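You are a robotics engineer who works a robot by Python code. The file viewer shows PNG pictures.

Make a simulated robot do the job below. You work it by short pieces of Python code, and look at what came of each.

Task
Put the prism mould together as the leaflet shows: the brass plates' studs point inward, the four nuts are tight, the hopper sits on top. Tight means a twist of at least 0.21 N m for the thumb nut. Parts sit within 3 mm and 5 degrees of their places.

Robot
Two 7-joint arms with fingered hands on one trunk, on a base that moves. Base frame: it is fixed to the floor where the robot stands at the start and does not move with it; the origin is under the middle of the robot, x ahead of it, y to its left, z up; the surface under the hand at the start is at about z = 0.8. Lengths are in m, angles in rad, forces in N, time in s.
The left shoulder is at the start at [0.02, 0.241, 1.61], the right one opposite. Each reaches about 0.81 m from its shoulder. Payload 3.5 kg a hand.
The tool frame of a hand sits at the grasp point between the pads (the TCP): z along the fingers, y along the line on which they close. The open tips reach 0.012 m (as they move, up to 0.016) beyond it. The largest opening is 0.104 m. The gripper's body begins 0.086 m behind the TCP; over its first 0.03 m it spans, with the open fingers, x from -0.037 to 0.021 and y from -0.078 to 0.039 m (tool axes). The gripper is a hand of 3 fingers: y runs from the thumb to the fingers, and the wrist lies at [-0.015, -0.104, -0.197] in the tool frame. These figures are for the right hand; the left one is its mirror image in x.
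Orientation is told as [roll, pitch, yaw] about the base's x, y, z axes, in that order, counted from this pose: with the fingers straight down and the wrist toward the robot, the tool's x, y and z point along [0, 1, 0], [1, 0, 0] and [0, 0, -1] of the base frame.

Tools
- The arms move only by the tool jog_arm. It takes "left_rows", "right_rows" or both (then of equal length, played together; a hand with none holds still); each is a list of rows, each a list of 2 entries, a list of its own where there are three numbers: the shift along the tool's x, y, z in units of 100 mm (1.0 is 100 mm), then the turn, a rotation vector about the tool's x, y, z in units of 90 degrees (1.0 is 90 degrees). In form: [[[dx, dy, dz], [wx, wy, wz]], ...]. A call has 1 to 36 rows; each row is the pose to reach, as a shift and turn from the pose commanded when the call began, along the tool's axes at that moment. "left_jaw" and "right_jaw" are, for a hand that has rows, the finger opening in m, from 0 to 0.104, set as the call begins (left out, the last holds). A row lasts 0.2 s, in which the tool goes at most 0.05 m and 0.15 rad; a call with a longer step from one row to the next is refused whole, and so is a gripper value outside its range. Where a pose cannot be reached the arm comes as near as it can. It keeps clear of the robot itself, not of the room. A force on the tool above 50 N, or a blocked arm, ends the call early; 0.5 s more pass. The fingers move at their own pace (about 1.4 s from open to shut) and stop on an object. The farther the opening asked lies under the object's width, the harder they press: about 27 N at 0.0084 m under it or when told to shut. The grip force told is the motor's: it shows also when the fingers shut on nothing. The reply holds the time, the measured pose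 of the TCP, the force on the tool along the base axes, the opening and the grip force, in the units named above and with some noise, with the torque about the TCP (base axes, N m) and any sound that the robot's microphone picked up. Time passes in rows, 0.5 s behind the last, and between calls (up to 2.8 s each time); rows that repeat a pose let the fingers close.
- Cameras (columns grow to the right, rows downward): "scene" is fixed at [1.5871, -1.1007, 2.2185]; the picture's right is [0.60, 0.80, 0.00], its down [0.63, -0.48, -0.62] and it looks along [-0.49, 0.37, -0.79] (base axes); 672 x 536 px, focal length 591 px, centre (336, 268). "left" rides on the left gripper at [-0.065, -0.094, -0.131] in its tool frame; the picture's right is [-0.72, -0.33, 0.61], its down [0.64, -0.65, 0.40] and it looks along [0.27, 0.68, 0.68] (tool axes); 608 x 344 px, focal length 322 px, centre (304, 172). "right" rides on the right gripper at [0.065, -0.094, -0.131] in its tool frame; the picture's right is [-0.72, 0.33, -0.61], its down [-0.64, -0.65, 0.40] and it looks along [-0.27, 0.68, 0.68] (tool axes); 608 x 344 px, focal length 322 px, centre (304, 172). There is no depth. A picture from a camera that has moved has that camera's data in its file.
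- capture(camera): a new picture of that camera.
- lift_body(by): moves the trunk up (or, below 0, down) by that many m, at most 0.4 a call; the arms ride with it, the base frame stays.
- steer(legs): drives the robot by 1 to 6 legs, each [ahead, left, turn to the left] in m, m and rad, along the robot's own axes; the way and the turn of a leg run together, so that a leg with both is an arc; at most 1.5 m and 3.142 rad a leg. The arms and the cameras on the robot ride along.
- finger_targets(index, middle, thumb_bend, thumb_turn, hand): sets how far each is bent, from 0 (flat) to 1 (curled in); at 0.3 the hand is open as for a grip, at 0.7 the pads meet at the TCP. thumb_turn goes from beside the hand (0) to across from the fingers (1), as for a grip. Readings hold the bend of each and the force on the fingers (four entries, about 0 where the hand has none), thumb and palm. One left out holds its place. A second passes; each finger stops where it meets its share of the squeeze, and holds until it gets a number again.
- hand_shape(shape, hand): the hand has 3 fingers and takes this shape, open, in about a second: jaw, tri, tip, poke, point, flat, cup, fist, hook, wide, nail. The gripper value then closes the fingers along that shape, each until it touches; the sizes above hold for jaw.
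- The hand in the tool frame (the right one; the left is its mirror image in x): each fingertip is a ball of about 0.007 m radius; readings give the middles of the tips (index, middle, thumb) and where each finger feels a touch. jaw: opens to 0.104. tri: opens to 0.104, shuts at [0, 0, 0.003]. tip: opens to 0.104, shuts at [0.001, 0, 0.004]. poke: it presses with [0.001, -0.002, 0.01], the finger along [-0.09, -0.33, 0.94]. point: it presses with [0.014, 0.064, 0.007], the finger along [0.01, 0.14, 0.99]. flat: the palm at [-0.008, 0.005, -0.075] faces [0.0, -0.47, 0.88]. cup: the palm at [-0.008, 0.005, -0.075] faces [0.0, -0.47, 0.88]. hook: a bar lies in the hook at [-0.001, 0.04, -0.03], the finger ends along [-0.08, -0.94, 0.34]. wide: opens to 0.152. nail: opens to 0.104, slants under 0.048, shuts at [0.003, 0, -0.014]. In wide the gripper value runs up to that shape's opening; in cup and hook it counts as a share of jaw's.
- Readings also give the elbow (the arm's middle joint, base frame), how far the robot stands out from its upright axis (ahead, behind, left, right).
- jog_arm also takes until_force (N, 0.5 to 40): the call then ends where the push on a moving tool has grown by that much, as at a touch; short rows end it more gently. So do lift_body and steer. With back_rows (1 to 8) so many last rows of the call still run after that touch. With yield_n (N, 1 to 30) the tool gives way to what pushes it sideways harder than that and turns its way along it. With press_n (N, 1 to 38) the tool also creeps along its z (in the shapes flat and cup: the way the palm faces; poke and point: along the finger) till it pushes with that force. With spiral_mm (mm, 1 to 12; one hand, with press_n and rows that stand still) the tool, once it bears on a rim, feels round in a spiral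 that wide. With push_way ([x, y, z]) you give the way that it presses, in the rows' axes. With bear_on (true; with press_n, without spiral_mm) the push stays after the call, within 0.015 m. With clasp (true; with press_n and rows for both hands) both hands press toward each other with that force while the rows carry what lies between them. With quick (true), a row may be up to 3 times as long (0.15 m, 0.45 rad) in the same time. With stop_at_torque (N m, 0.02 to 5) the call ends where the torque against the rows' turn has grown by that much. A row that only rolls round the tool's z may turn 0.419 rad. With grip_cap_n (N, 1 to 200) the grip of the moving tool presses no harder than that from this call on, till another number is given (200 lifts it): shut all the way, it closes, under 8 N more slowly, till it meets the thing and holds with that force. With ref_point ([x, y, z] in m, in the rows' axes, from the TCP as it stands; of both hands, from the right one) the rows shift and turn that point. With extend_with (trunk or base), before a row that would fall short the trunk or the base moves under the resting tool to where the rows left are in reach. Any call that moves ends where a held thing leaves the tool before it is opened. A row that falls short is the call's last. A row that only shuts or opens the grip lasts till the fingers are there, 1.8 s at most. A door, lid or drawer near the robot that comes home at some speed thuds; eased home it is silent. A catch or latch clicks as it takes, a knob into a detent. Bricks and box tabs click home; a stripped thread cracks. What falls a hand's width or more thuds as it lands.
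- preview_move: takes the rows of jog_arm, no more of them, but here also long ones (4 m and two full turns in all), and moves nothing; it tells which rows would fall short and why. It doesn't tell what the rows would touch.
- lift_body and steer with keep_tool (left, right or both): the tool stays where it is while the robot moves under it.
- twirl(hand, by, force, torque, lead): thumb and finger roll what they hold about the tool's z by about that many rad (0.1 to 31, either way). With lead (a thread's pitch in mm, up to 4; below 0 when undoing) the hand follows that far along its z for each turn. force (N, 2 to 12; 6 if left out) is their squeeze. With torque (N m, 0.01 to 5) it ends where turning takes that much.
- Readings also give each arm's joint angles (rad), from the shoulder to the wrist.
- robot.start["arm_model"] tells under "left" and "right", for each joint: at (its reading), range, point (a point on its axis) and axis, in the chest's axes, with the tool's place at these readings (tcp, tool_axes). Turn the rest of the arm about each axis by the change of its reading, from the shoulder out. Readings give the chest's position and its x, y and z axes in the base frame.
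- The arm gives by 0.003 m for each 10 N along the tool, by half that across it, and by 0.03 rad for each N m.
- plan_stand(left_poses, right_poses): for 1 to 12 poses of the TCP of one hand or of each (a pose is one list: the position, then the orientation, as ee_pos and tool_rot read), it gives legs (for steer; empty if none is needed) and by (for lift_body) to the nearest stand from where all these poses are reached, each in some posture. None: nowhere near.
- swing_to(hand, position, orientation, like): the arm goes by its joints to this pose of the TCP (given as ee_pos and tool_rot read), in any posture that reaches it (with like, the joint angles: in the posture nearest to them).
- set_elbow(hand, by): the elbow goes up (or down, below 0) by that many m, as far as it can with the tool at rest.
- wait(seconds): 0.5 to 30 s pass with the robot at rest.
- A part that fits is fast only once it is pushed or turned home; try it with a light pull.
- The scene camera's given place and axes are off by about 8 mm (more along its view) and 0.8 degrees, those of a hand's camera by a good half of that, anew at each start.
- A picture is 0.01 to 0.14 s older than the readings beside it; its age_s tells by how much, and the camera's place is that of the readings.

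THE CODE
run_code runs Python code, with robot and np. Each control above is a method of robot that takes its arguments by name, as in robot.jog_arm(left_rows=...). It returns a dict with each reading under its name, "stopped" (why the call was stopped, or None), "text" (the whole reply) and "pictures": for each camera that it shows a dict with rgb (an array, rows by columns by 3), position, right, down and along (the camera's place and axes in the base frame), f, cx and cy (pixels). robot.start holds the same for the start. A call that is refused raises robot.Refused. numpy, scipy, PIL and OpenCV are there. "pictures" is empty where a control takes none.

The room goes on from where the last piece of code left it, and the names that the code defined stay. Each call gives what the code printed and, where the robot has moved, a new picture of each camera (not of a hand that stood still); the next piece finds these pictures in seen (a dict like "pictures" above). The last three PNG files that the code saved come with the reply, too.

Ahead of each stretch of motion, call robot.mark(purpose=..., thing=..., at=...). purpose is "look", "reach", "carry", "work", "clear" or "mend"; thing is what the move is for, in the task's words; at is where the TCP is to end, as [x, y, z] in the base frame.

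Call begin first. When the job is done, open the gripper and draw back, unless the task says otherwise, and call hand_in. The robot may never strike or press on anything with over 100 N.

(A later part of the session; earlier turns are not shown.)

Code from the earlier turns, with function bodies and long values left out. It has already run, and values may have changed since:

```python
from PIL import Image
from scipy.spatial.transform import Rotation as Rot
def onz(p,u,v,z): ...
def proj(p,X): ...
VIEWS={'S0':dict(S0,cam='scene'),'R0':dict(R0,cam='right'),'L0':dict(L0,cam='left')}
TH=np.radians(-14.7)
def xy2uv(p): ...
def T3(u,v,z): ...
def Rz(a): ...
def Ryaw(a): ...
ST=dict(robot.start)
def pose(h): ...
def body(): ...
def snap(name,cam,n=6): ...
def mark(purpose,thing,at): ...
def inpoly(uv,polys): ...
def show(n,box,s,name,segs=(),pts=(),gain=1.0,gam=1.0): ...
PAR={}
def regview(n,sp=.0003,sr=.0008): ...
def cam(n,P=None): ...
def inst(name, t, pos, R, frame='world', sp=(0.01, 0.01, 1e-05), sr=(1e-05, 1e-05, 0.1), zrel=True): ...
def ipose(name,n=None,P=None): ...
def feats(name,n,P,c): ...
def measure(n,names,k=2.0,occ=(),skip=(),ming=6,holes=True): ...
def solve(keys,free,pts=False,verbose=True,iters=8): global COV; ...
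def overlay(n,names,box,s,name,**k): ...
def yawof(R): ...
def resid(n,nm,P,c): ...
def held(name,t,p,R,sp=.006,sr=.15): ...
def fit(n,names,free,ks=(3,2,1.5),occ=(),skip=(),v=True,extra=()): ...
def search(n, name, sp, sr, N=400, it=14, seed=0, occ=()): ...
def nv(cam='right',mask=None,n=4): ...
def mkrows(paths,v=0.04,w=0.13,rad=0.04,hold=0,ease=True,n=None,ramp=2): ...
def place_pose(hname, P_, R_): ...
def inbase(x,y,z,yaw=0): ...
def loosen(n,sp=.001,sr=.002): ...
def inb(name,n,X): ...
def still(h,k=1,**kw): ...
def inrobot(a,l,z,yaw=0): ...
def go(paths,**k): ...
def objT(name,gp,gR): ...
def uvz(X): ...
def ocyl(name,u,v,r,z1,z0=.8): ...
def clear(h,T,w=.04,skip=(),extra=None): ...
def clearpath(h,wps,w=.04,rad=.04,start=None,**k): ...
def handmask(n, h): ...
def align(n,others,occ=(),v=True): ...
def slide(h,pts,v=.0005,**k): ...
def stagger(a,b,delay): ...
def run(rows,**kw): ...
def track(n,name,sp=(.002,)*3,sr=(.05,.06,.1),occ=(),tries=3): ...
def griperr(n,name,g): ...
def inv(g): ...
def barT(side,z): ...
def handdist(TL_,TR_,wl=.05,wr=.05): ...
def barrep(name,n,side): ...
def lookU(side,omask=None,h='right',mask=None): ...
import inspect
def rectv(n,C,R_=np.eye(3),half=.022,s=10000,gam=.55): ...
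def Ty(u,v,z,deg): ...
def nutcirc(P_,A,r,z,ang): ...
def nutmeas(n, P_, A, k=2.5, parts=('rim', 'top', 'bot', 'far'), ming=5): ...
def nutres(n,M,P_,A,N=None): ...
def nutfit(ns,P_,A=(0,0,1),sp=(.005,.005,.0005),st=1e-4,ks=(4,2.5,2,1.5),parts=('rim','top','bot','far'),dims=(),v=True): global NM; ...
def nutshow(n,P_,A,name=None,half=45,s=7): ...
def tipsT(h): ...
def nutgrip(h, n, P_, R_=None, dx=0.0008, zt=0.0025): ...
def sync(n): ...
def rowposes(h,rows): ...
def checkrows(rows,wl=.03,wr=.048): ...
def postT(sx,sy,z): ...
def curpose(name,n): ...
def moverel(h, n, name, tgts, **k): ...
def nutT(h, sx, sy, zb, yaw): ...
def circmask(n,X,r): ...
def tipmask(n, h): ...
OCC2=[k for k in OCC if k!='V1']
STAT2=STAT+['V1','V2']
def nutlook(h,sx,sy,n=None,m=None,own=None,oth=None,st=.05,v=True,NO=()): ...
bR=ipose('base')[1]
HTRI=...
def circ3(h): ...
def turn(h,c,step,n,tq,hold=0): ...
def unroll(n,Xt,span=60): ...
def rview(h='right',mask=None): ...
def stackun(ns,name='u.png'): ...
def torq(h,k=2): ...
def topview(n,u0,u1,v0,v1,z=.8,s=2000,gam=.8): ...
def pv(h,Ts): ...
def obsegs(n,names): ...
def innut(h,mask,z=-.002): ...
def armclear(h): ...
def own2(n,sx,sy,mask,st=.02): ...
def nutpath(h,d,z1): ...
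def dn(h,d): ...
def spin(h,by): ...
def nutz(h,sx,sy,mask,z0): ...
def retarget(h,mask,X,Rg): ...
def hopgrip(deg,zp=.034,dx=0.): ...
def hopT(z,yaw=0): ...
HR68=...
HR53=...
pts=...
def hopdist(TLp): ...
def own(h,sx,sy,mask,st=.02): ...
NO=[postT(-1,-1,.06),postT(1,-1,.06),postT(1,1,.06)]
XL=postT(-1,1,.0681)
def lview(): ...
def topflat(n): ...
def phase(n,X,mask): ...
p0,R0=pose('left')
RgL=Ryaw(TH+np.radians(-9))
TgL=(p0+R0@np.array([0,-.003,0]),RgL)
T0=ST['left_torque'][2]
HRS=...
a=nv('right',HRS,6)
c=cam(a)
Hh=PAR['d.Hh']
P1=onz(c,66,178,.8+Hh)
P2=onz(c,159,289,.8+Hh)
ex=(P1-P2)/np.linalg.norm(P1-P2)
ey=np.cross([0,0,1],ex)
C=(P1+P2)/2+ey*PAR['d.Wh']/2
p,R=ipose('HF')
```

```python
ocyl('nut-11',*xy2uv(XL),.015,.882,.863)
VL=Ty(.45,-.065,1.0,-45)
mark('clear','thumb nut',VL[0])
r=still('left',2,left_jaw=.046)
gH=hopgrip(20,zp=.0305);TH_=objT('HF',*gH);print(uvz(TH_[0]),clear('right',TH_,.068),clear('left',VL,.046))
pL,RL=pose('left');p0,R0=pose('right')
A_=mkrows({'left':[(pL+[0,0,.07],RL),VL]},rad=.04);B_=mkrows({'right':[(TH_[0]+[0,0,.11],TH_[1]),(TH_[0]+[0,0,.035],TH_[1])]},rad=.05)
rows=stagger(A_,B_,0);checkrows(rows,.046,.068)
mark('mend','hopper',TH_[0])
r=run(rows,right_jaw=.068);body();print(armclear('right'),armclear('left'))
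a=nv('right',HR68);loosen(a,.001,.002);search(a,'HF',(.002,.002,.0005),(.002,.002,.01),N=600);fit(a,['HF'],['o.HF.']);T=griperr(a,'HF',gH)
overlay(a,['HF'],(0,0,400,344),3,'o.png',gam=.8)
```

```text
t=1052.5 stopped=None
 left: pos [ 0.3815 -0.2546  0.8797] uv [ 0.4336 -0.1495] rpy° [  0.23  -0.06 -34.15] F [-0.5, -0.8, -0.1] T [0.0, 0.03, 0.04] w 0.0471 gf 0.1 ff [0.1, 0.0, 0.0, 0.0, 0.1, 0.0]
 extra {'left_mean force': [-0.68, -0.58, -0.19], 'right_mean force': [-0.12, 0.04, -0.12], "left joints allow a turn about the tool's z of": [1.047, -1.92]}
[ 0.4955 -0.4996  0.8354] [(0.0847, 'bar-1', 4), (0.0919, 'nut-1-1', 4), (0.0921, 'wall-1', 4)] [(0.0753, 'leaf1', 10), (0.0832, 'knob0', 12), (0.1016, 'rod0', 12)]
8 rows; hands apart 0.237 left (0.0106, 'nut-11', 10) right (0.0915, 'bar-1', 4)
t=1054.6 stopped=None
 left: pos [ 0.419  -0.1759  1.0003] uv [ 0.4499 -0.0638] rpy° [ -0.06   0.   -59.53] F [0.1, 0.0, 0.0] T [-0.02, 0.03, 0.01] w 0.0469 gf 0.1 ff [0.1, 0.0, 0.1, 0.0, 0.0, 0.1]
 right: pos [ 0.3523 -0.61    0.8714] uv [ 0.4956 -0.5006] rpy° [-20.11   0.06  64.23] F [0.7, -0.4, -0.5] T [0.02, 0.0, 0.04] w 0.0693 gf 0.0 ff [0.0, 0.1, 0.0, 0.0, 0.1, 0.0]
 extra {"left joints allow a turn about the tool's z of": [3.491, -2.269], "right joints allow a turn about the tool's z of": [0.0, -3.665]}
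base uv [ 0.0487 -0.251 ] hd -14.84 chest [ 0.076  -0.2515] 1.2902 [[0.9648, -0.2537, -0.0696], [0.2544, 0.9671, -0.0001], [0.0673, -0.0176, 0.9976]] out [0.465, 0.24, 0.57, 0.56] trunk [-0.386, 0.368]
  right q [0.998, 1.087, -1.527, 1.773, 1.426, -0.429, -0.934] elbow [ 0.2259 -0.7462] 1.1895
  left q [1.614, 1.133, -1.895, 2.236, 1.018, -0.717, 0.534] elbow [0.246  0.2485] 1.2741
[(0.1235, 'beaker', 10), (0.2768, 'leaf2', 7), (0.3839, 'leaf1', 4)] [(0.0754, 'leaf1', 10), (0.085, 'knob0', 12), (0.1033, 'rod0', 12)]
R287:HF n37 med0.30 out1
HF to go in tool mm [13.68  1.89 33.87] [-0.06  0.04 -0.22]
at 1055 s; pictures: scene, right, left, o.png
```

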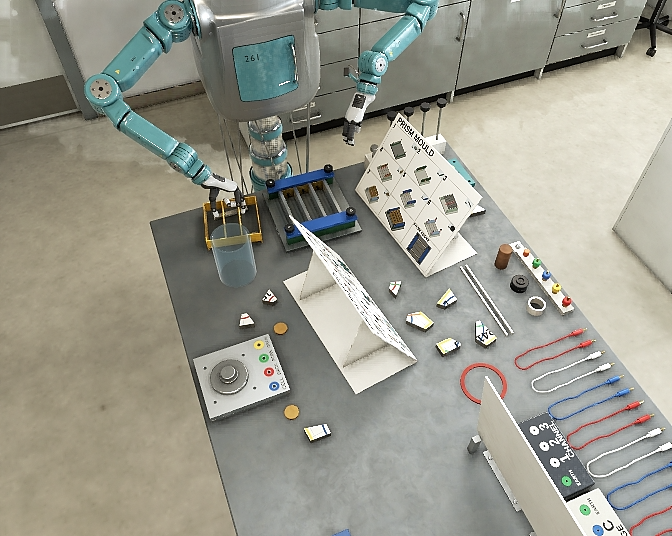

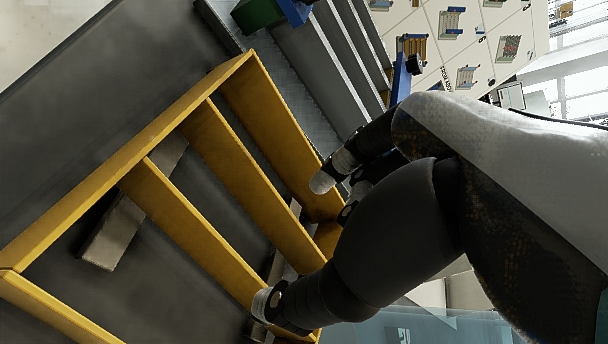

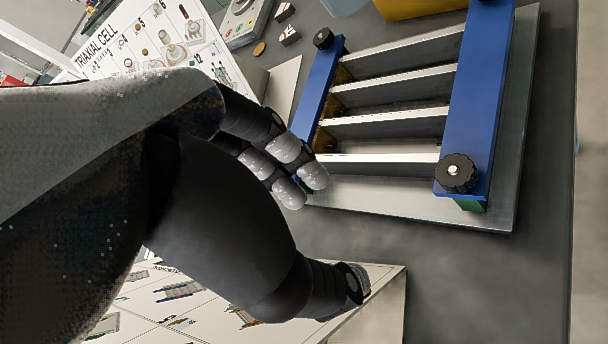

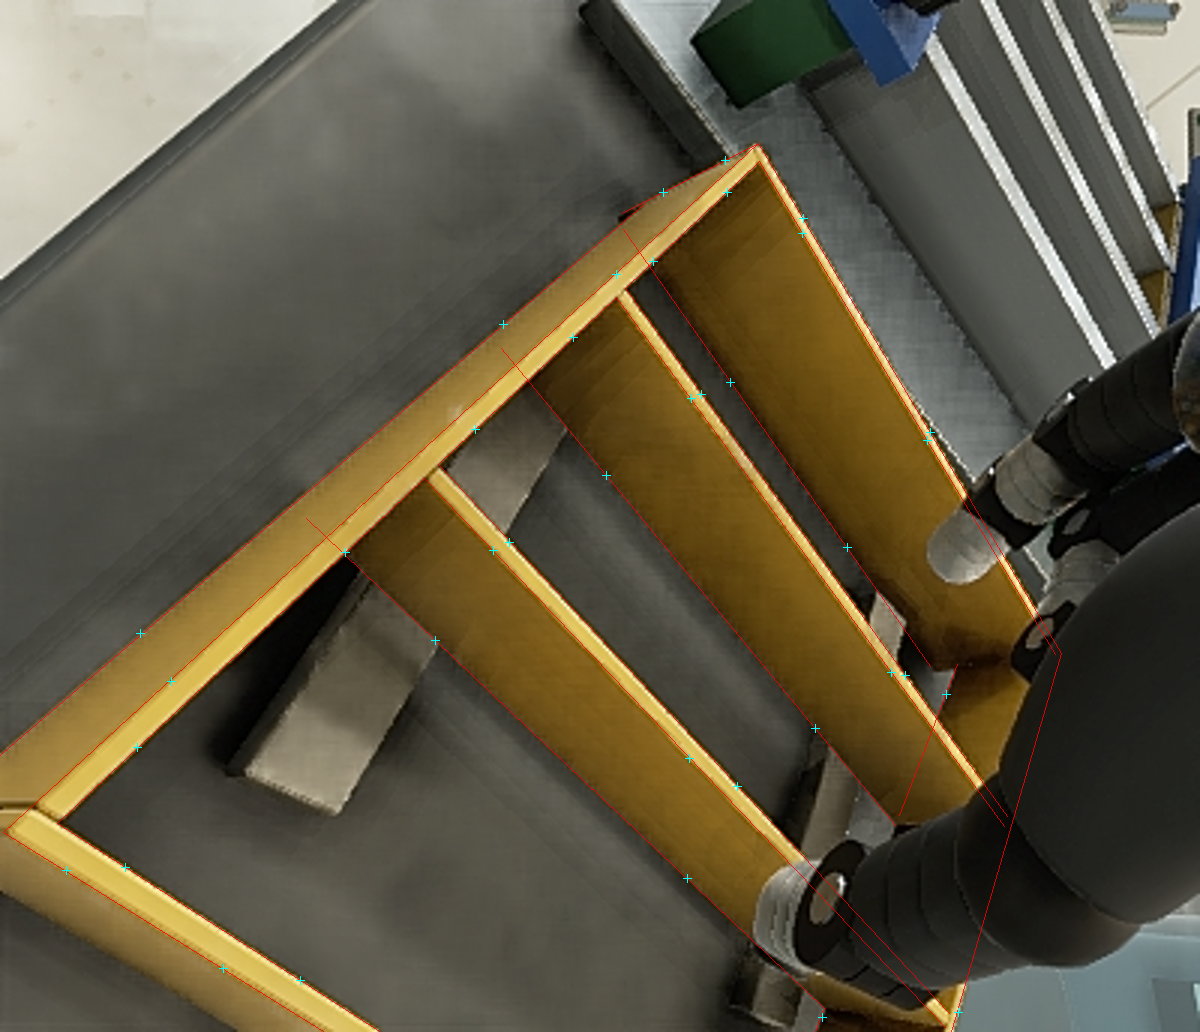

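```python
P_,R_=hopT(.0297);Tm=(P_+R_@gH[0],R_@gH[1])
print(pv('right',[T,(T[0]+[0,0,.10],T[1]),(Tm[0]+[0,0,.06],Tm[1]),Tm]))
r=go({'right':[(T[0]+[0,0,.02],T[1]),T]},v=.012,rad=.008,until_force=4)
a=nv('right',HR68);loosen(a,.0015,.003);fit(a,['HF'],[f'v.{a}.']);T=griperr(a,'HF',gH)
```

```text
every row is in reach
t=1056.7 stopped=None
 right: pos [ 0.352  -0.6085  0.8345] uv [ 0.4949 -0.4993] rpy° [-20.28   0.06  64.8 ] F [0.4, -0.3, -0.4] T [-0.01, -0.01, -0.02] w 0.0693 gf 0.2 ff [0.0, 0.0, 0.0, 0.0, 0.0, 0.0]
 extra {"right joints allow a turn about the tool's z of": [0.0, -3.665]}
R288:HF n38 med0.49 out2
HF to go in tool mm [0.43 0.09 0.31] [0.07 0.09 0.31]
at 1057 s; pictures: scene, right
```

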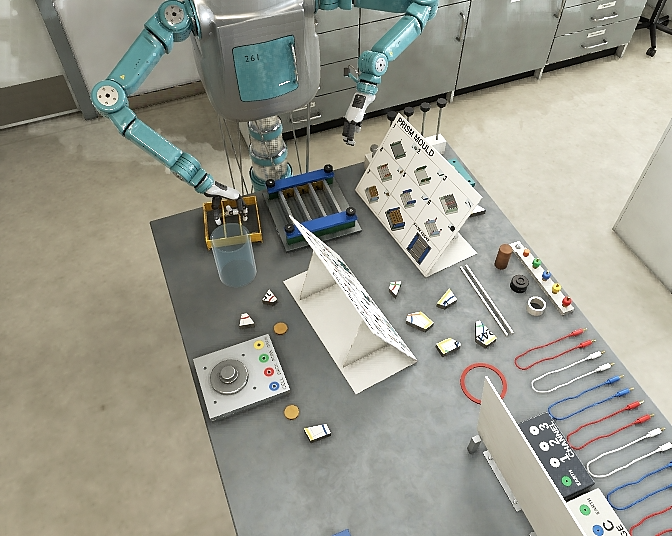

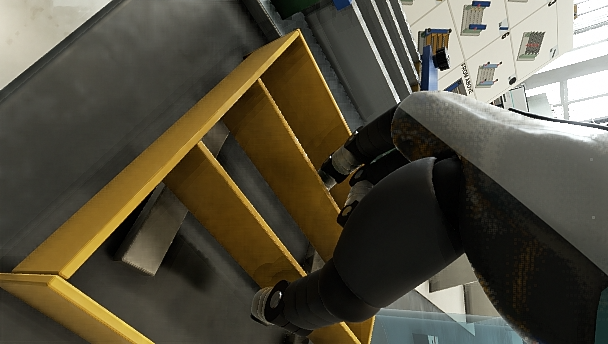

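```python
r=still('right',4,right_jaw=0,grip_cap_n=17)
held('hH','hop',*inv(gH),sp=.002,sr=.05)
a=nv('right',HR53,3);track(a,'hH',(.001,)*3,(.01,.01,.02),tries=1)
p,R=ipose('hH');BH=np.array([[*(p+R@np.array(q)),.008] for q in pts])
T=place_pose('hH',*hopT(.057));p0,R0=pose('right')
w=[(np.array([p0[0],p0[1],.945]),R0),(np.array([T[0][0],T[0][1],.945]),T[1]),T]
print(clearpath('right',w,.053,rad=.025,extra=BH),handdist(pose('left'),w[1],.046,.053))
mark('carry','hopper',place_pose('hH',*hopT(.0297))[0])
r=go({'right':w},v=.022,rad=.025,ramp=4)
def hoprep(name,n):
    p,R=ipose(name,n);bp,bR=ipose('base');q=bR.T@(p-bp)-[0,0,PAR['d.Hb']];Q=bR.T@R@Rz(np.pi)
    print(name,'middle off mm',(q*1000).round(2),'rot° x,y,z',np.degrees(Rot.from_matrix(Q).as_rotvec()).round(2));return q,Q
NO4=NO+[XL]
def lookH(left=True):
    n=nv('right',HR53,4);VIEWS[n]['mask']=HR53;track(n,'hH',(.0007,)*3,(.01,.02,.01),tries=1)
    VIEWS[n]['mask']=HR53+handmask(n,'left')+[q for Y in NO4 for q in circmask(n,Y,.016)];align(n,STAT2,['hH']+OCC2);hoprep('hH',n)
    if not left:return n,None
    p,R=ipose('hH',n);bp,bR=ipose('base');inst('JH','hop',bR.T@(p-bp),bR.T@R,frame='base',sp=(.005,)*3,sr=(.05,)*3)
    m=nv('left',HTRI,4);VIEWS[m]['mask']=HLV+handmask(m,'right')+[q for Y in NO4 for q in circmask(m,Y,.016)];align(m,STAT2,['JH']+OCC2,v=False)
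    for k in(3,2,1.5):
        for q in(n,m):measure(q,['JH'],k if q==m else 1.5,occ=['V1','V2'])
        SD=solve([(q,nm) for q in(n,m) for nm in ['JH']+STAT2],['o.JH.',f'v.{n}.',f'v.{m}.'],verbose=False)
    print([(q,len(resid(q,'JH',PAR,cam(q))),float(np.median(np.abs(resid(q,'JH',PAR,cam(q)))).round(2))) for q in(n,m)],'sd mm',[round(float(SD[f'o.JH.{i}'])*1000,2) for i in range(3)]);hoprep('JH',n);return n,m
HLV=[[(0,82),(195,64),(226,88),(285,125),(333,168),(330,192),(308,196),(303,212),(285,212),(298,250),(335,258),(362,258),(375,280),(368,302),(320,320),(262,328),(225,300),(145,245),(97,344),(0,344)]]
a,b=lookH()
overlay(a,['JH']+STAT2,(0,0,400,344),3,'a.png',gam=.7);overlay(b,['JH']+STAT2,(260,0,560,250),4,'b.png',gam=.7)
```

```text
t=1059.0 stopped=None
 right: pos [ 0.3523 -0.6085  0.8344] uv [ 0.4952 -0.4992] rpy° [-20.28  -0.06  64.8 ] F [1.2, 0.6, 0.1] T [0.07, -0.05, 0.01] w 0.0455 gf 17.1 ff [16.4, 0.0, 0.0, 0.1, 16.8, 0.0]
 extra {'left_mean force': [-0.03, -0.03, 0.06], 'right_mean force': [0.22, 0.06, 0.3], 'right_touch': [[0.0007, 0.0251, 0.0045], None, [0.0002, -0.0286, 0.0033]], "right joints allow a turn about the tool's z of": [0.0, -3.665]}
R289 score 0.021 n38 good 37 med 0.46 hH in tool mm [11.54 -1.47 32.06] rot° about tool axes [0.23 0.1  0.16]
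[(0.0037, 'nut-1-1', 37), (0.0037, 'nut-11', 36), (0.0037, 'nut1-1', 21), (0.0274, 'post-1-1', 36)] 0.09958208207766878
t=1063.5 stopped=None
 right: pos [ 0.4547 -0.3745  0.9026] uv [ 0.5348 -0.2469] rpy° [-20.05   0.23  73.63] F [0.7, -0.3, -2.5] T [0.02, -0.01, 0.04] w 0.0455 gf 17.5 ff [16.0, 0.0, 0.0, 0.0, 16.0, 0.1]
 extra {'right_touch': [[0.0011, 0.0243, 0.0043], None, [0.0012, -0.0273, 0.003]], "right joints allow a turn about the tool's z of": [1.92, -2.618]}
R290 score 0.021 n35 good 32 med 0.34 hH in tool mm [12.54 -1.56 32.52] rot° about tool axes [0.6  0.72 0.26]
R290:base n3 med0.30 out0 | R290:P1 n9 med0.72 out0 | R290:P2 n7 med0.92 out2 | R290:P3 n12 med1.07 out1 | R290:P4 n2 med1.67 out1 | R290:V1 n2 med2.22 out0 | R290:V2 n4 med3.05 out2
hH middle off mm [ 0.11  0.73 55.01] rot° x,y,z [-0.74  0.7  -0.57]
[('R290', 34, 0.52), ('L291', 42, 0.49)] sd mm [0.06, 0.08, 0.11]
JH middle off mm [ 0.14  0.98 54.61] rot° x,y,z [-0.68  0.77 -0.52]
at 1064 s; pictures: scene, right, a.png, b.png
```

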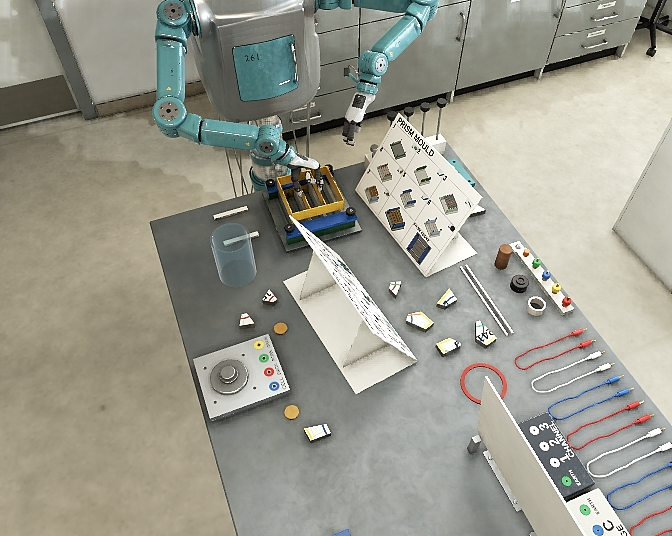

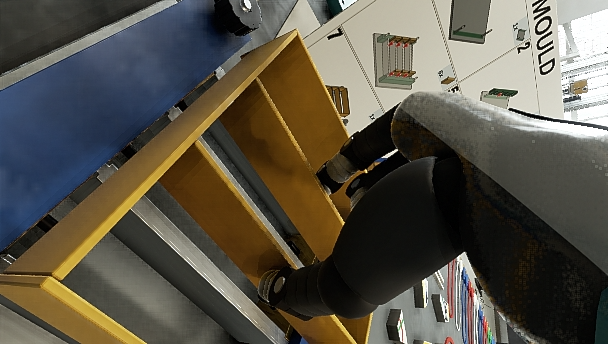

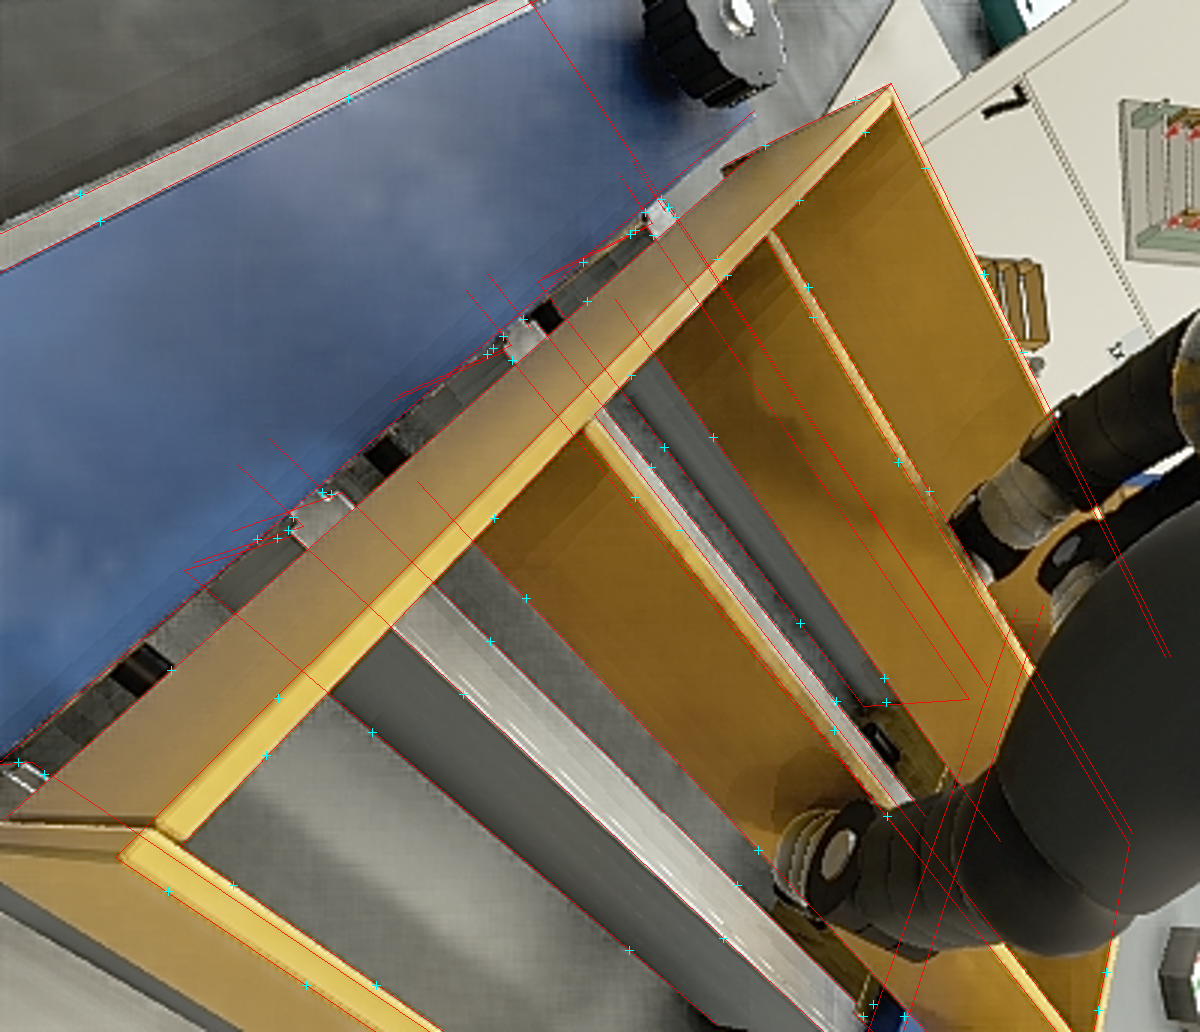

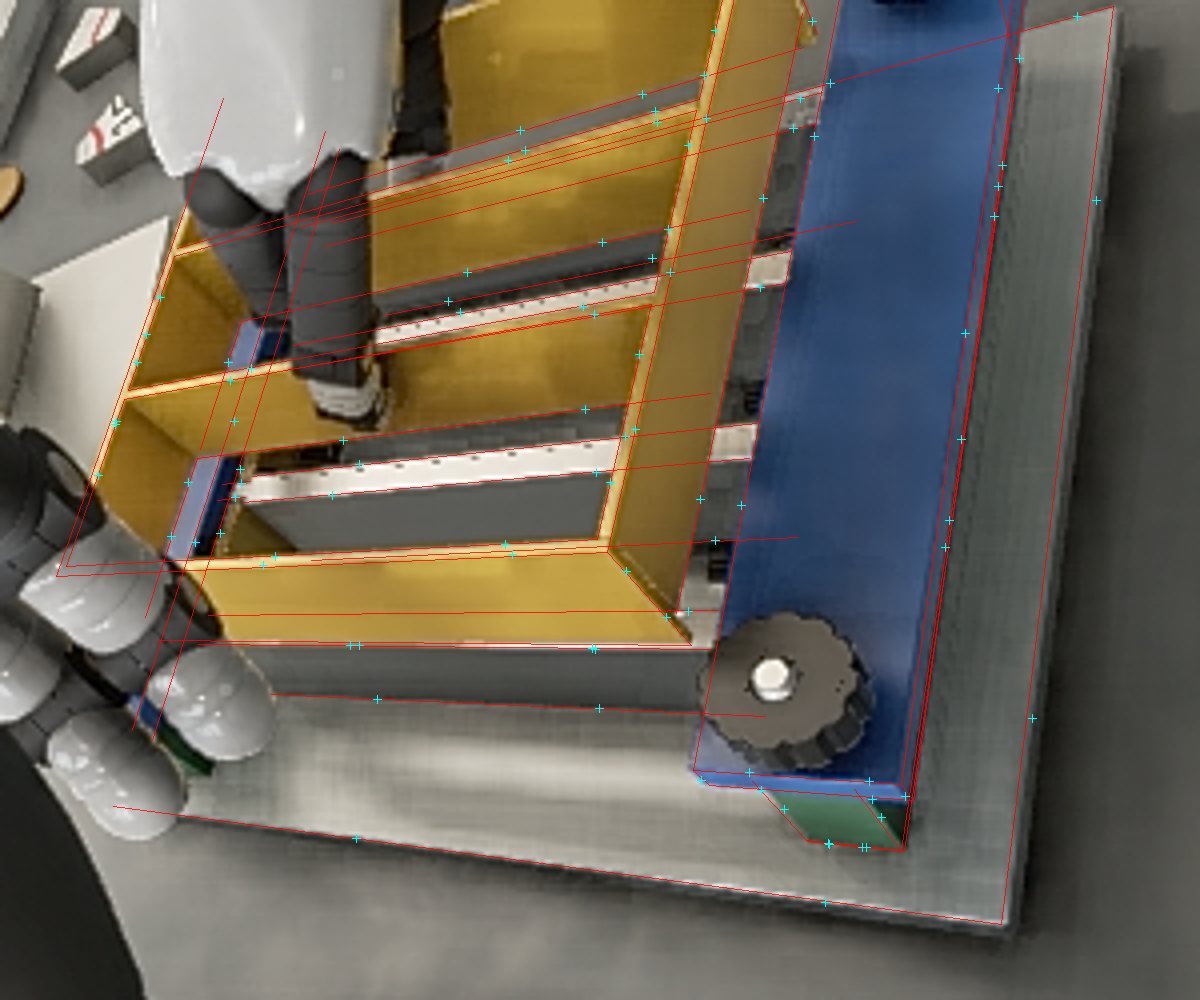

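```python
ys=[]
for nm in('P1','P2','P3','P4'):
    e=[inb(nm,None,[s*.082,0,0]) for s in(-1,1)];e.sort(key=lambda X:X[0]);print(nm,[(x*1000).round(2) for x in e]);ys.append([x[1] for x in e])
ys=np.array(ys);o=ys[[ys[:,0].argmin(),ys[:,0].argmax()]];yc=o.mean();yw=(o[:,1].mean()-o[:,0].mean())/.164;print('centre',yc*1000,'yaw°',np.degrees(yw),'outer width',(o[1]-o[0]+PAR['d.Wd'])*1000,'hopper inner',(PAR['d.Wh']-2*PAR['d.Th'])*1000)
def hopT2(z):return inbase(0,yc,z,np.pi+yw)
r=moverel('right',a,'JH',[hopT2(.052),hopT2(.0435)],v=.0015,w=.008,rad=.001,ramp=1,check=False,until_force=3)
a,b=lookH()
```

```text
P1 [array([-82.57,  75.  ,   0.2 ]), array([81.43, 74.49,  0.2 ])]
P2 [array([-82.7 ,  24.97,   0.2 ]), array([81.29, 24.46,  0.2 ])]
P3 [array([-82.84, -25.07,   0.2 ]), array([ 81.16, -25.57,   0.2 ])]
P4 [array([-82.98, -75.1 ,   0.2 ]), array([ 81.02, -75.61,   0.2 ])]
centre -0.3045346696828946 yaw° -0.17725557435085076 outer width [159.9901 159.9899] hopper inner 162.3874595417617
t=1065.7 stopped=None
 right: pos [ 0.4538 -0.3758  0.8918] uv [ 0.5343 -0.2483] rpy° [-20.45  -0.46  74.2 ] F [-0.6, -0.4, -3.1] T [0.02, 0.0, 0.01] w 0.0455 gf 16.8 ff [16.0, 0.0, 0.0, 0.1, 16.0, 0.0]
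 extra {'right_touch': [[0.0012, 0.0249, 0.0043], None, [0.0007, -0.0282, 0.0027]], "right joints allow a turn about the tool's z of": [1.92, -2.793]}
R292 score 0.021 n36 good 27 med 0.68 hH in tool mm [12.55 -1.7  32.5 ] rot° about tool axes [0.67 0.68 0.32]
code12:85: RuntimeWarning: invalid value encountered in sqrt
  of=r*(sg*s*np.sqrt(1-k*k)+w*k);xa.append(a+of);xb.append(b+of)
Traceback (most recent call last):
  File "code64", line 27, in align
    loosen(n,.0008,.0015);coarse(n,others,occ);return fit(n,others,[f'v.{n}.'],ks=(2.5,2,1.5),occ=occ,v=v)
                                                      ~~~^^^^^^^^^^^^^^^^^^^^^^^^^^^^^^^^^^^^^^^^^^^^^^^^^
  File "code20", line 11, in fit
    measure(n,names,k,occ=occ,skip=skip);SD=solve([(n,m) for m in names]+list(extra),free,verbose=v and k==ks[-1])
    ~~~~~~~^^^^^^^^^^^^^^^^^^^^^^^^^^^^^
  File "code12", line 106, in measure
    m=meas_edge(n,a,b,k,ok,ming)
  File "code11", line 22, in meas_edge
    t=np.arange(1.5,L-1.4,1.0);P=a+t[:,None]*d
ValueError: arange: cannot compute length
at 1066 s; pictures: scene, right
```

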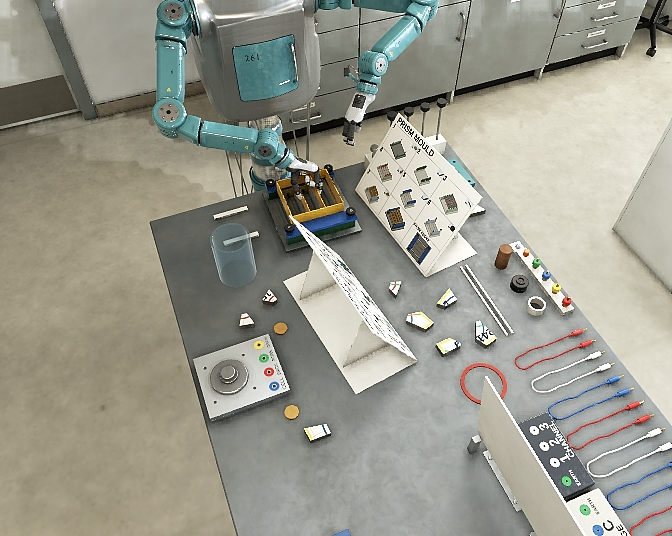

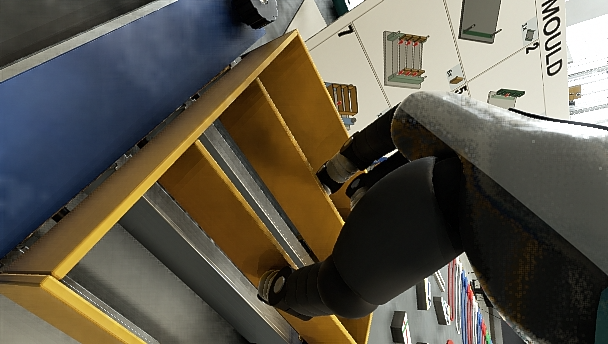

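```python
exec(inspect.getsource(feats).replace('k=r/dw','k=min(r/dw,.95)'))
a,b=lookH()
show(b,(300,60,500,200),6,'b.png',gam=.6)
```

```text
R293 score 0.020 n37 good 28 med 0.63 hH in tool mm [12.55 -1.69 32.5 ] rot° about tool axes [0.67 0.68 0.32]
R293:base n2 med0.34 out0 | R293:P1 n7 med0.47 out0 | R293:P2 n7 med0.58 out0 | R293:P3 n12 med0.87 out1 | R293:P4 n7 med0.87 out0 | R293:V2 n4 med3.28 out2
hH middle off mm [ 0.17 -0.64 42.23] rot° x,y,z [-0.04  0.22 -0.1 ]
[('R293', 38, 0.52), ('L294', 43, 0.32)] sd mm [0.06, 0.08, 0.09]
JH middle off mm [ 0.14 -0.61 42.23] rot° x,y,z [ 0.03  0.24 -0.06]
at 1066 s; pictures: b.png
```

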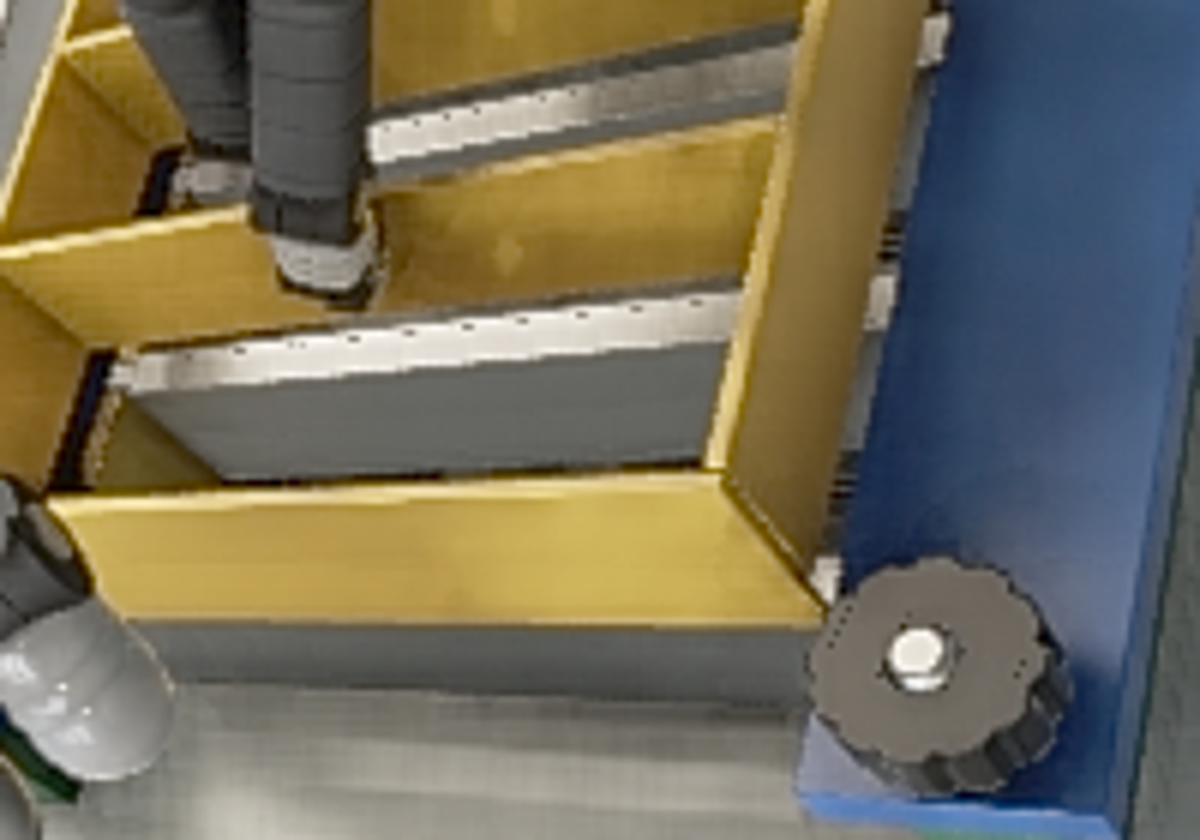

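```python
r=slide('right',[(0,.2,-2),(0,.2,-15)],v=.0012,until_force=5)
a,b=lookH()
```

```text
t=1068.8 stopped=None
 right: pos [ 0.4529 -0.3732  0.883 ] uv [ 0.5328 -0.2461] rpy° [-20.86  -0.86  74.31] F [-7.1, 1.2, 12.8] T [0.09, 0.04, 0.03] w 0.0424 gf 16.4 ff [11.4, 0.0, 0.0, 0.0, 12.3, 0.0]
 extra {'right_touch': [[0.001, 0.0236, 0.0036], None, [0.001, -0.0297, 0.0032]], "right joints allow a turn about the tool's z of": [1.745, -2.618]}
R295 score 0.020 n36 good 34 med 0.56 hH in tool mm [11.54 -3.69 37.57] rot° about tool axes [1.26 0.65 0.55]
R295:base n2 med0.10 out0 | R295:P1 n3 med0.43 out0 | R295:P2 n3 med0.35 out0 | R295:P3 n5 med1.31 out0 | R295:P4 n6 med0.81 out0 | R295:V2 n4 med2.81 out2
hH middle off mm [ 0.63  0.5  30.  ] rot° x,y,z [-0.11 -0.04 -0.31]
[('R295', 38, 0.75), ('L296', 45, 1.16)] sd mm [0.06, 0.08, 0.1]
JH middle off mm [ 0.84  0.35 30.16] rot° x,y,z [-0.05  0.09 -0.45]
at 1072 s; pictures: scene, right
```

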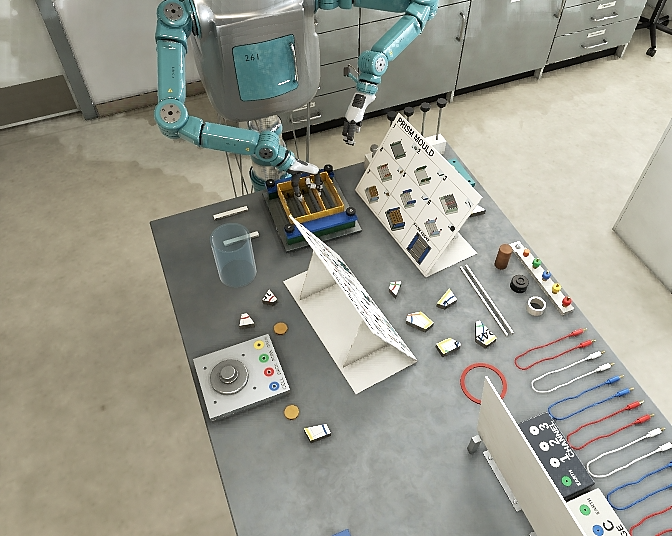

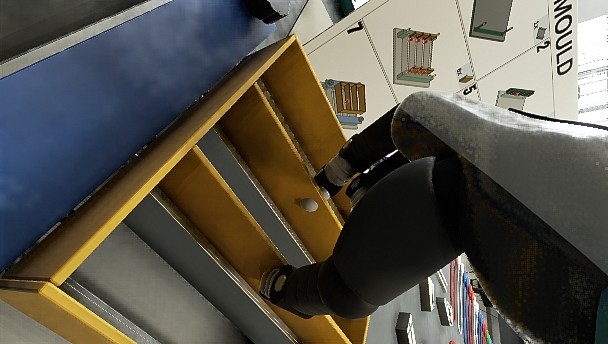

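```python
mark('clear','hopper',inrobot(.40,-.20,1.135)[0])
r=still('right',3,right_jaw=.07);print(ST['right_fingertips'])
a=nv('right',HR68,4);show(a,(0,0,608,344),2,'a.png',gam=.7)
```

```text
t=1074.0 stopped=None
 right: pos [ 0.4543 -0.3744  0.8809] uv [ 0.5344 -0.2469] rpy° [-20.8   -0.52  74.2 ] F [0.2, 0.8, 0.0] T [0.0, -0.02, 0.03] w 0.0688 gf 0.1 ff [0.1, 0.0, 0.1, 0.1, 0.0, 0.1]
 extra {'left_mean force': [-0.12, 0.14, 0.02], 'right_mean force': [-1.52, 0.26, 2.69], "right joints allow a turn about the tool's z of": [1.745, -2.618]}
[[0.0003, 0.0414, 0.0038], [-0.0096, -0.0033, -0.048], [0.0, -0.0438, 0.003]]
at 1074 s; pictures: scene, right, a.png
```

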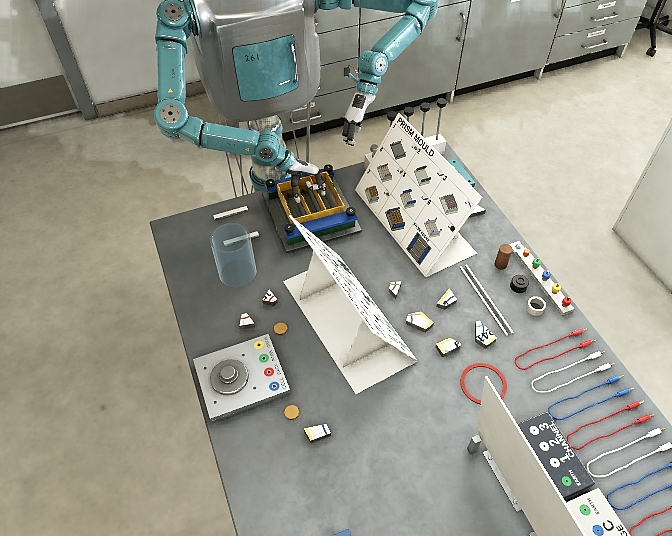

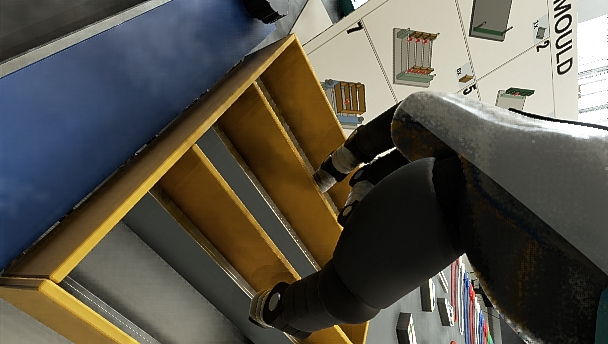

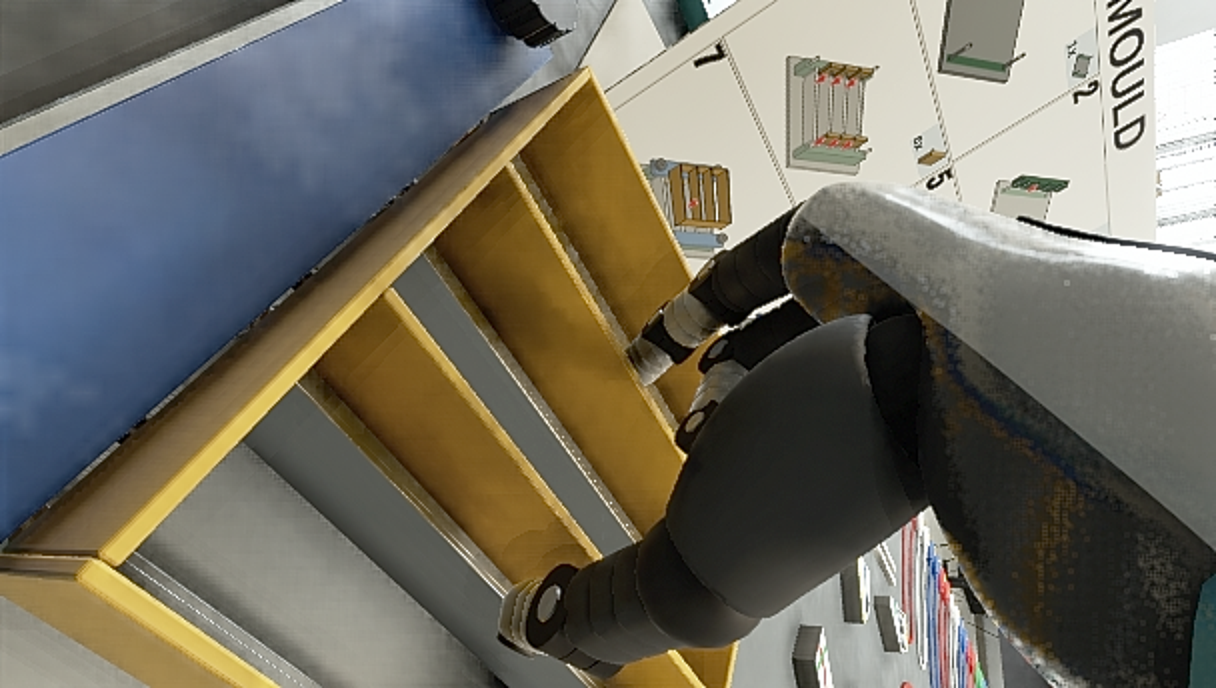

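```python
p0,R0=pose('right');VR=(T3(.47,-.44,1.10),R0)
mark('clear','hopper',VR[0])
r=go({'right':[(p0+[0,0,.10],R0),VR]},v=.035,rad=.04,ramp=3)
a=nv('right',HR68,8);b=nv('left',HLV,8);snap('S5','scene',8);regview('S5')
for n,m in[(a,HR68+handmask(a,'left')),(b,HLV+handmask(b,'right'))]:
    VIEWS[n]['mask']=m+[q for Y in NO4 for q in circmask(n,Y,.016)];align(n,STAT2,['JH']+OCC2,v=False)
for k in(2.5,2,1.5):
    for q in(a,b):measure(q,['JH']+STAT2,k,occ=OCC2)
    SD=solve([(q,nm) for q in(a,b) for nm in ['JH']+STAT2],['o.JH.','o.V1.','o.V2.',f'v.{a}.',f'v.{b}.'],verbose=k==1.5)
hoprep('JH',a);barrep('V1',None,1);barrep('V2',None,-1)
for sx,sy in[(-1,-1),(-1,1),(1,-1),(1,1)]:
    ns=[]
    for n,m in[(a,HR68),(b,HLV)]:
        VIEWS[n]['mask']=m;uv=proj(cam(n),postT(sx,sy,.068))
        if not inpoly(uv[None],m).any() and 10<uv[0]<600 and 10<uv[1]<335:ns.append(n)
    if ns:P_,A=nutfit(ns,postT(sx,sy,.068),sp=(.0002,.0002,.003),parts=('top','bot','far'),v=False);print('nut',sx,sy,ns,(bR.T@(P_-postT(sx,sy,0))*1000).round(2))
show(a,(0,0,360,344),3.2,'a.png',gam=.7);show(b,(260,0,560,260),4,'b.png',gam=.7)
W=Image.new('RGB',(1344,536*1));W.paste(Image.fromarray(VIEWS['S0']['rgb']),(0,0));W.paste(Image.fromarray(VIEWS['S5']['rgb']),(672,0));W=W.resize((2016,804),Image.BICUBIC);W.save('s.png')
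```

```text
t=1076.8 stopped=None
 right: pos [ 0.3418 -0.5455  1.0965] uv [ 0.469  -0.4409] rpy° [-20.8   -0.52  74.31] F [-0.2, -0.7, 0.2] T [0.01, -0.01, -0.01] w 0.0689 gf 0.1 ff [0.0, 0.1, 0.0, 0.0, 0.1, 0.1]
 extra {"right joints allow a turn about the tool's z of": [0.873, -3.142]}
R298:JH n44 med0.29 out3 | R298:base n11 med0.23 out0 | R298:W1 n5 med0.55 out0 | R298:W2 n3 med0.19 out0 | R298:P1 n4 med0.90 out0 | R298:P2 n2 med0.86 out0 | R298:P3 n3 med0.81 out0 | R298:P4 n6 med1.33 out0 | R298:V1 n10 med0.21 out1 | R298:V2 n12 med0.67 out2 | L299:JH n41 med0.27 out4 | L299:base n8 med0.83 out0 | L299:W2 n6 med0.52 out0 | L299:P1 n2 med0.20 out0 | L299:P2 n2 med0.15 out0 | L299:P3 n3 med3.64 out2 | L299:P4 n4 med0.92 out0 | L299:V1 n2 med0.29 out0 | L299:V2 n12 med0.77 out0
JH middle off mm [ 2.09  0.61 30.49] rot° x,y,z [-0.16 -0.03 -0.25]
 right hole off post mm [ 0.2   0.16 40.45] | left  hole off post mm [ 0.23  0.16 40.62] | lean° [-0.05 -0.05]
 right hole off post mm [ 0.8  -0.17 40.73] | left  hole off post mm [ 1.32 -0.17 40.51] | lean° [0.08 0.06]
nut -1 -1 ['R298'] [ 0.18  0.02 69.17]
nut -1 1 ['R298', 'L299'] [ 0.57 -0.07 67.93]
nut 1 -1 ['R298', 'L299'] [-0.   -0.14 68.31]
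nut 1 1 ['R298'] [ 0.05 -0.03 67.78]
at 1077 s; pictures: scene, right, a.png, b.png
```

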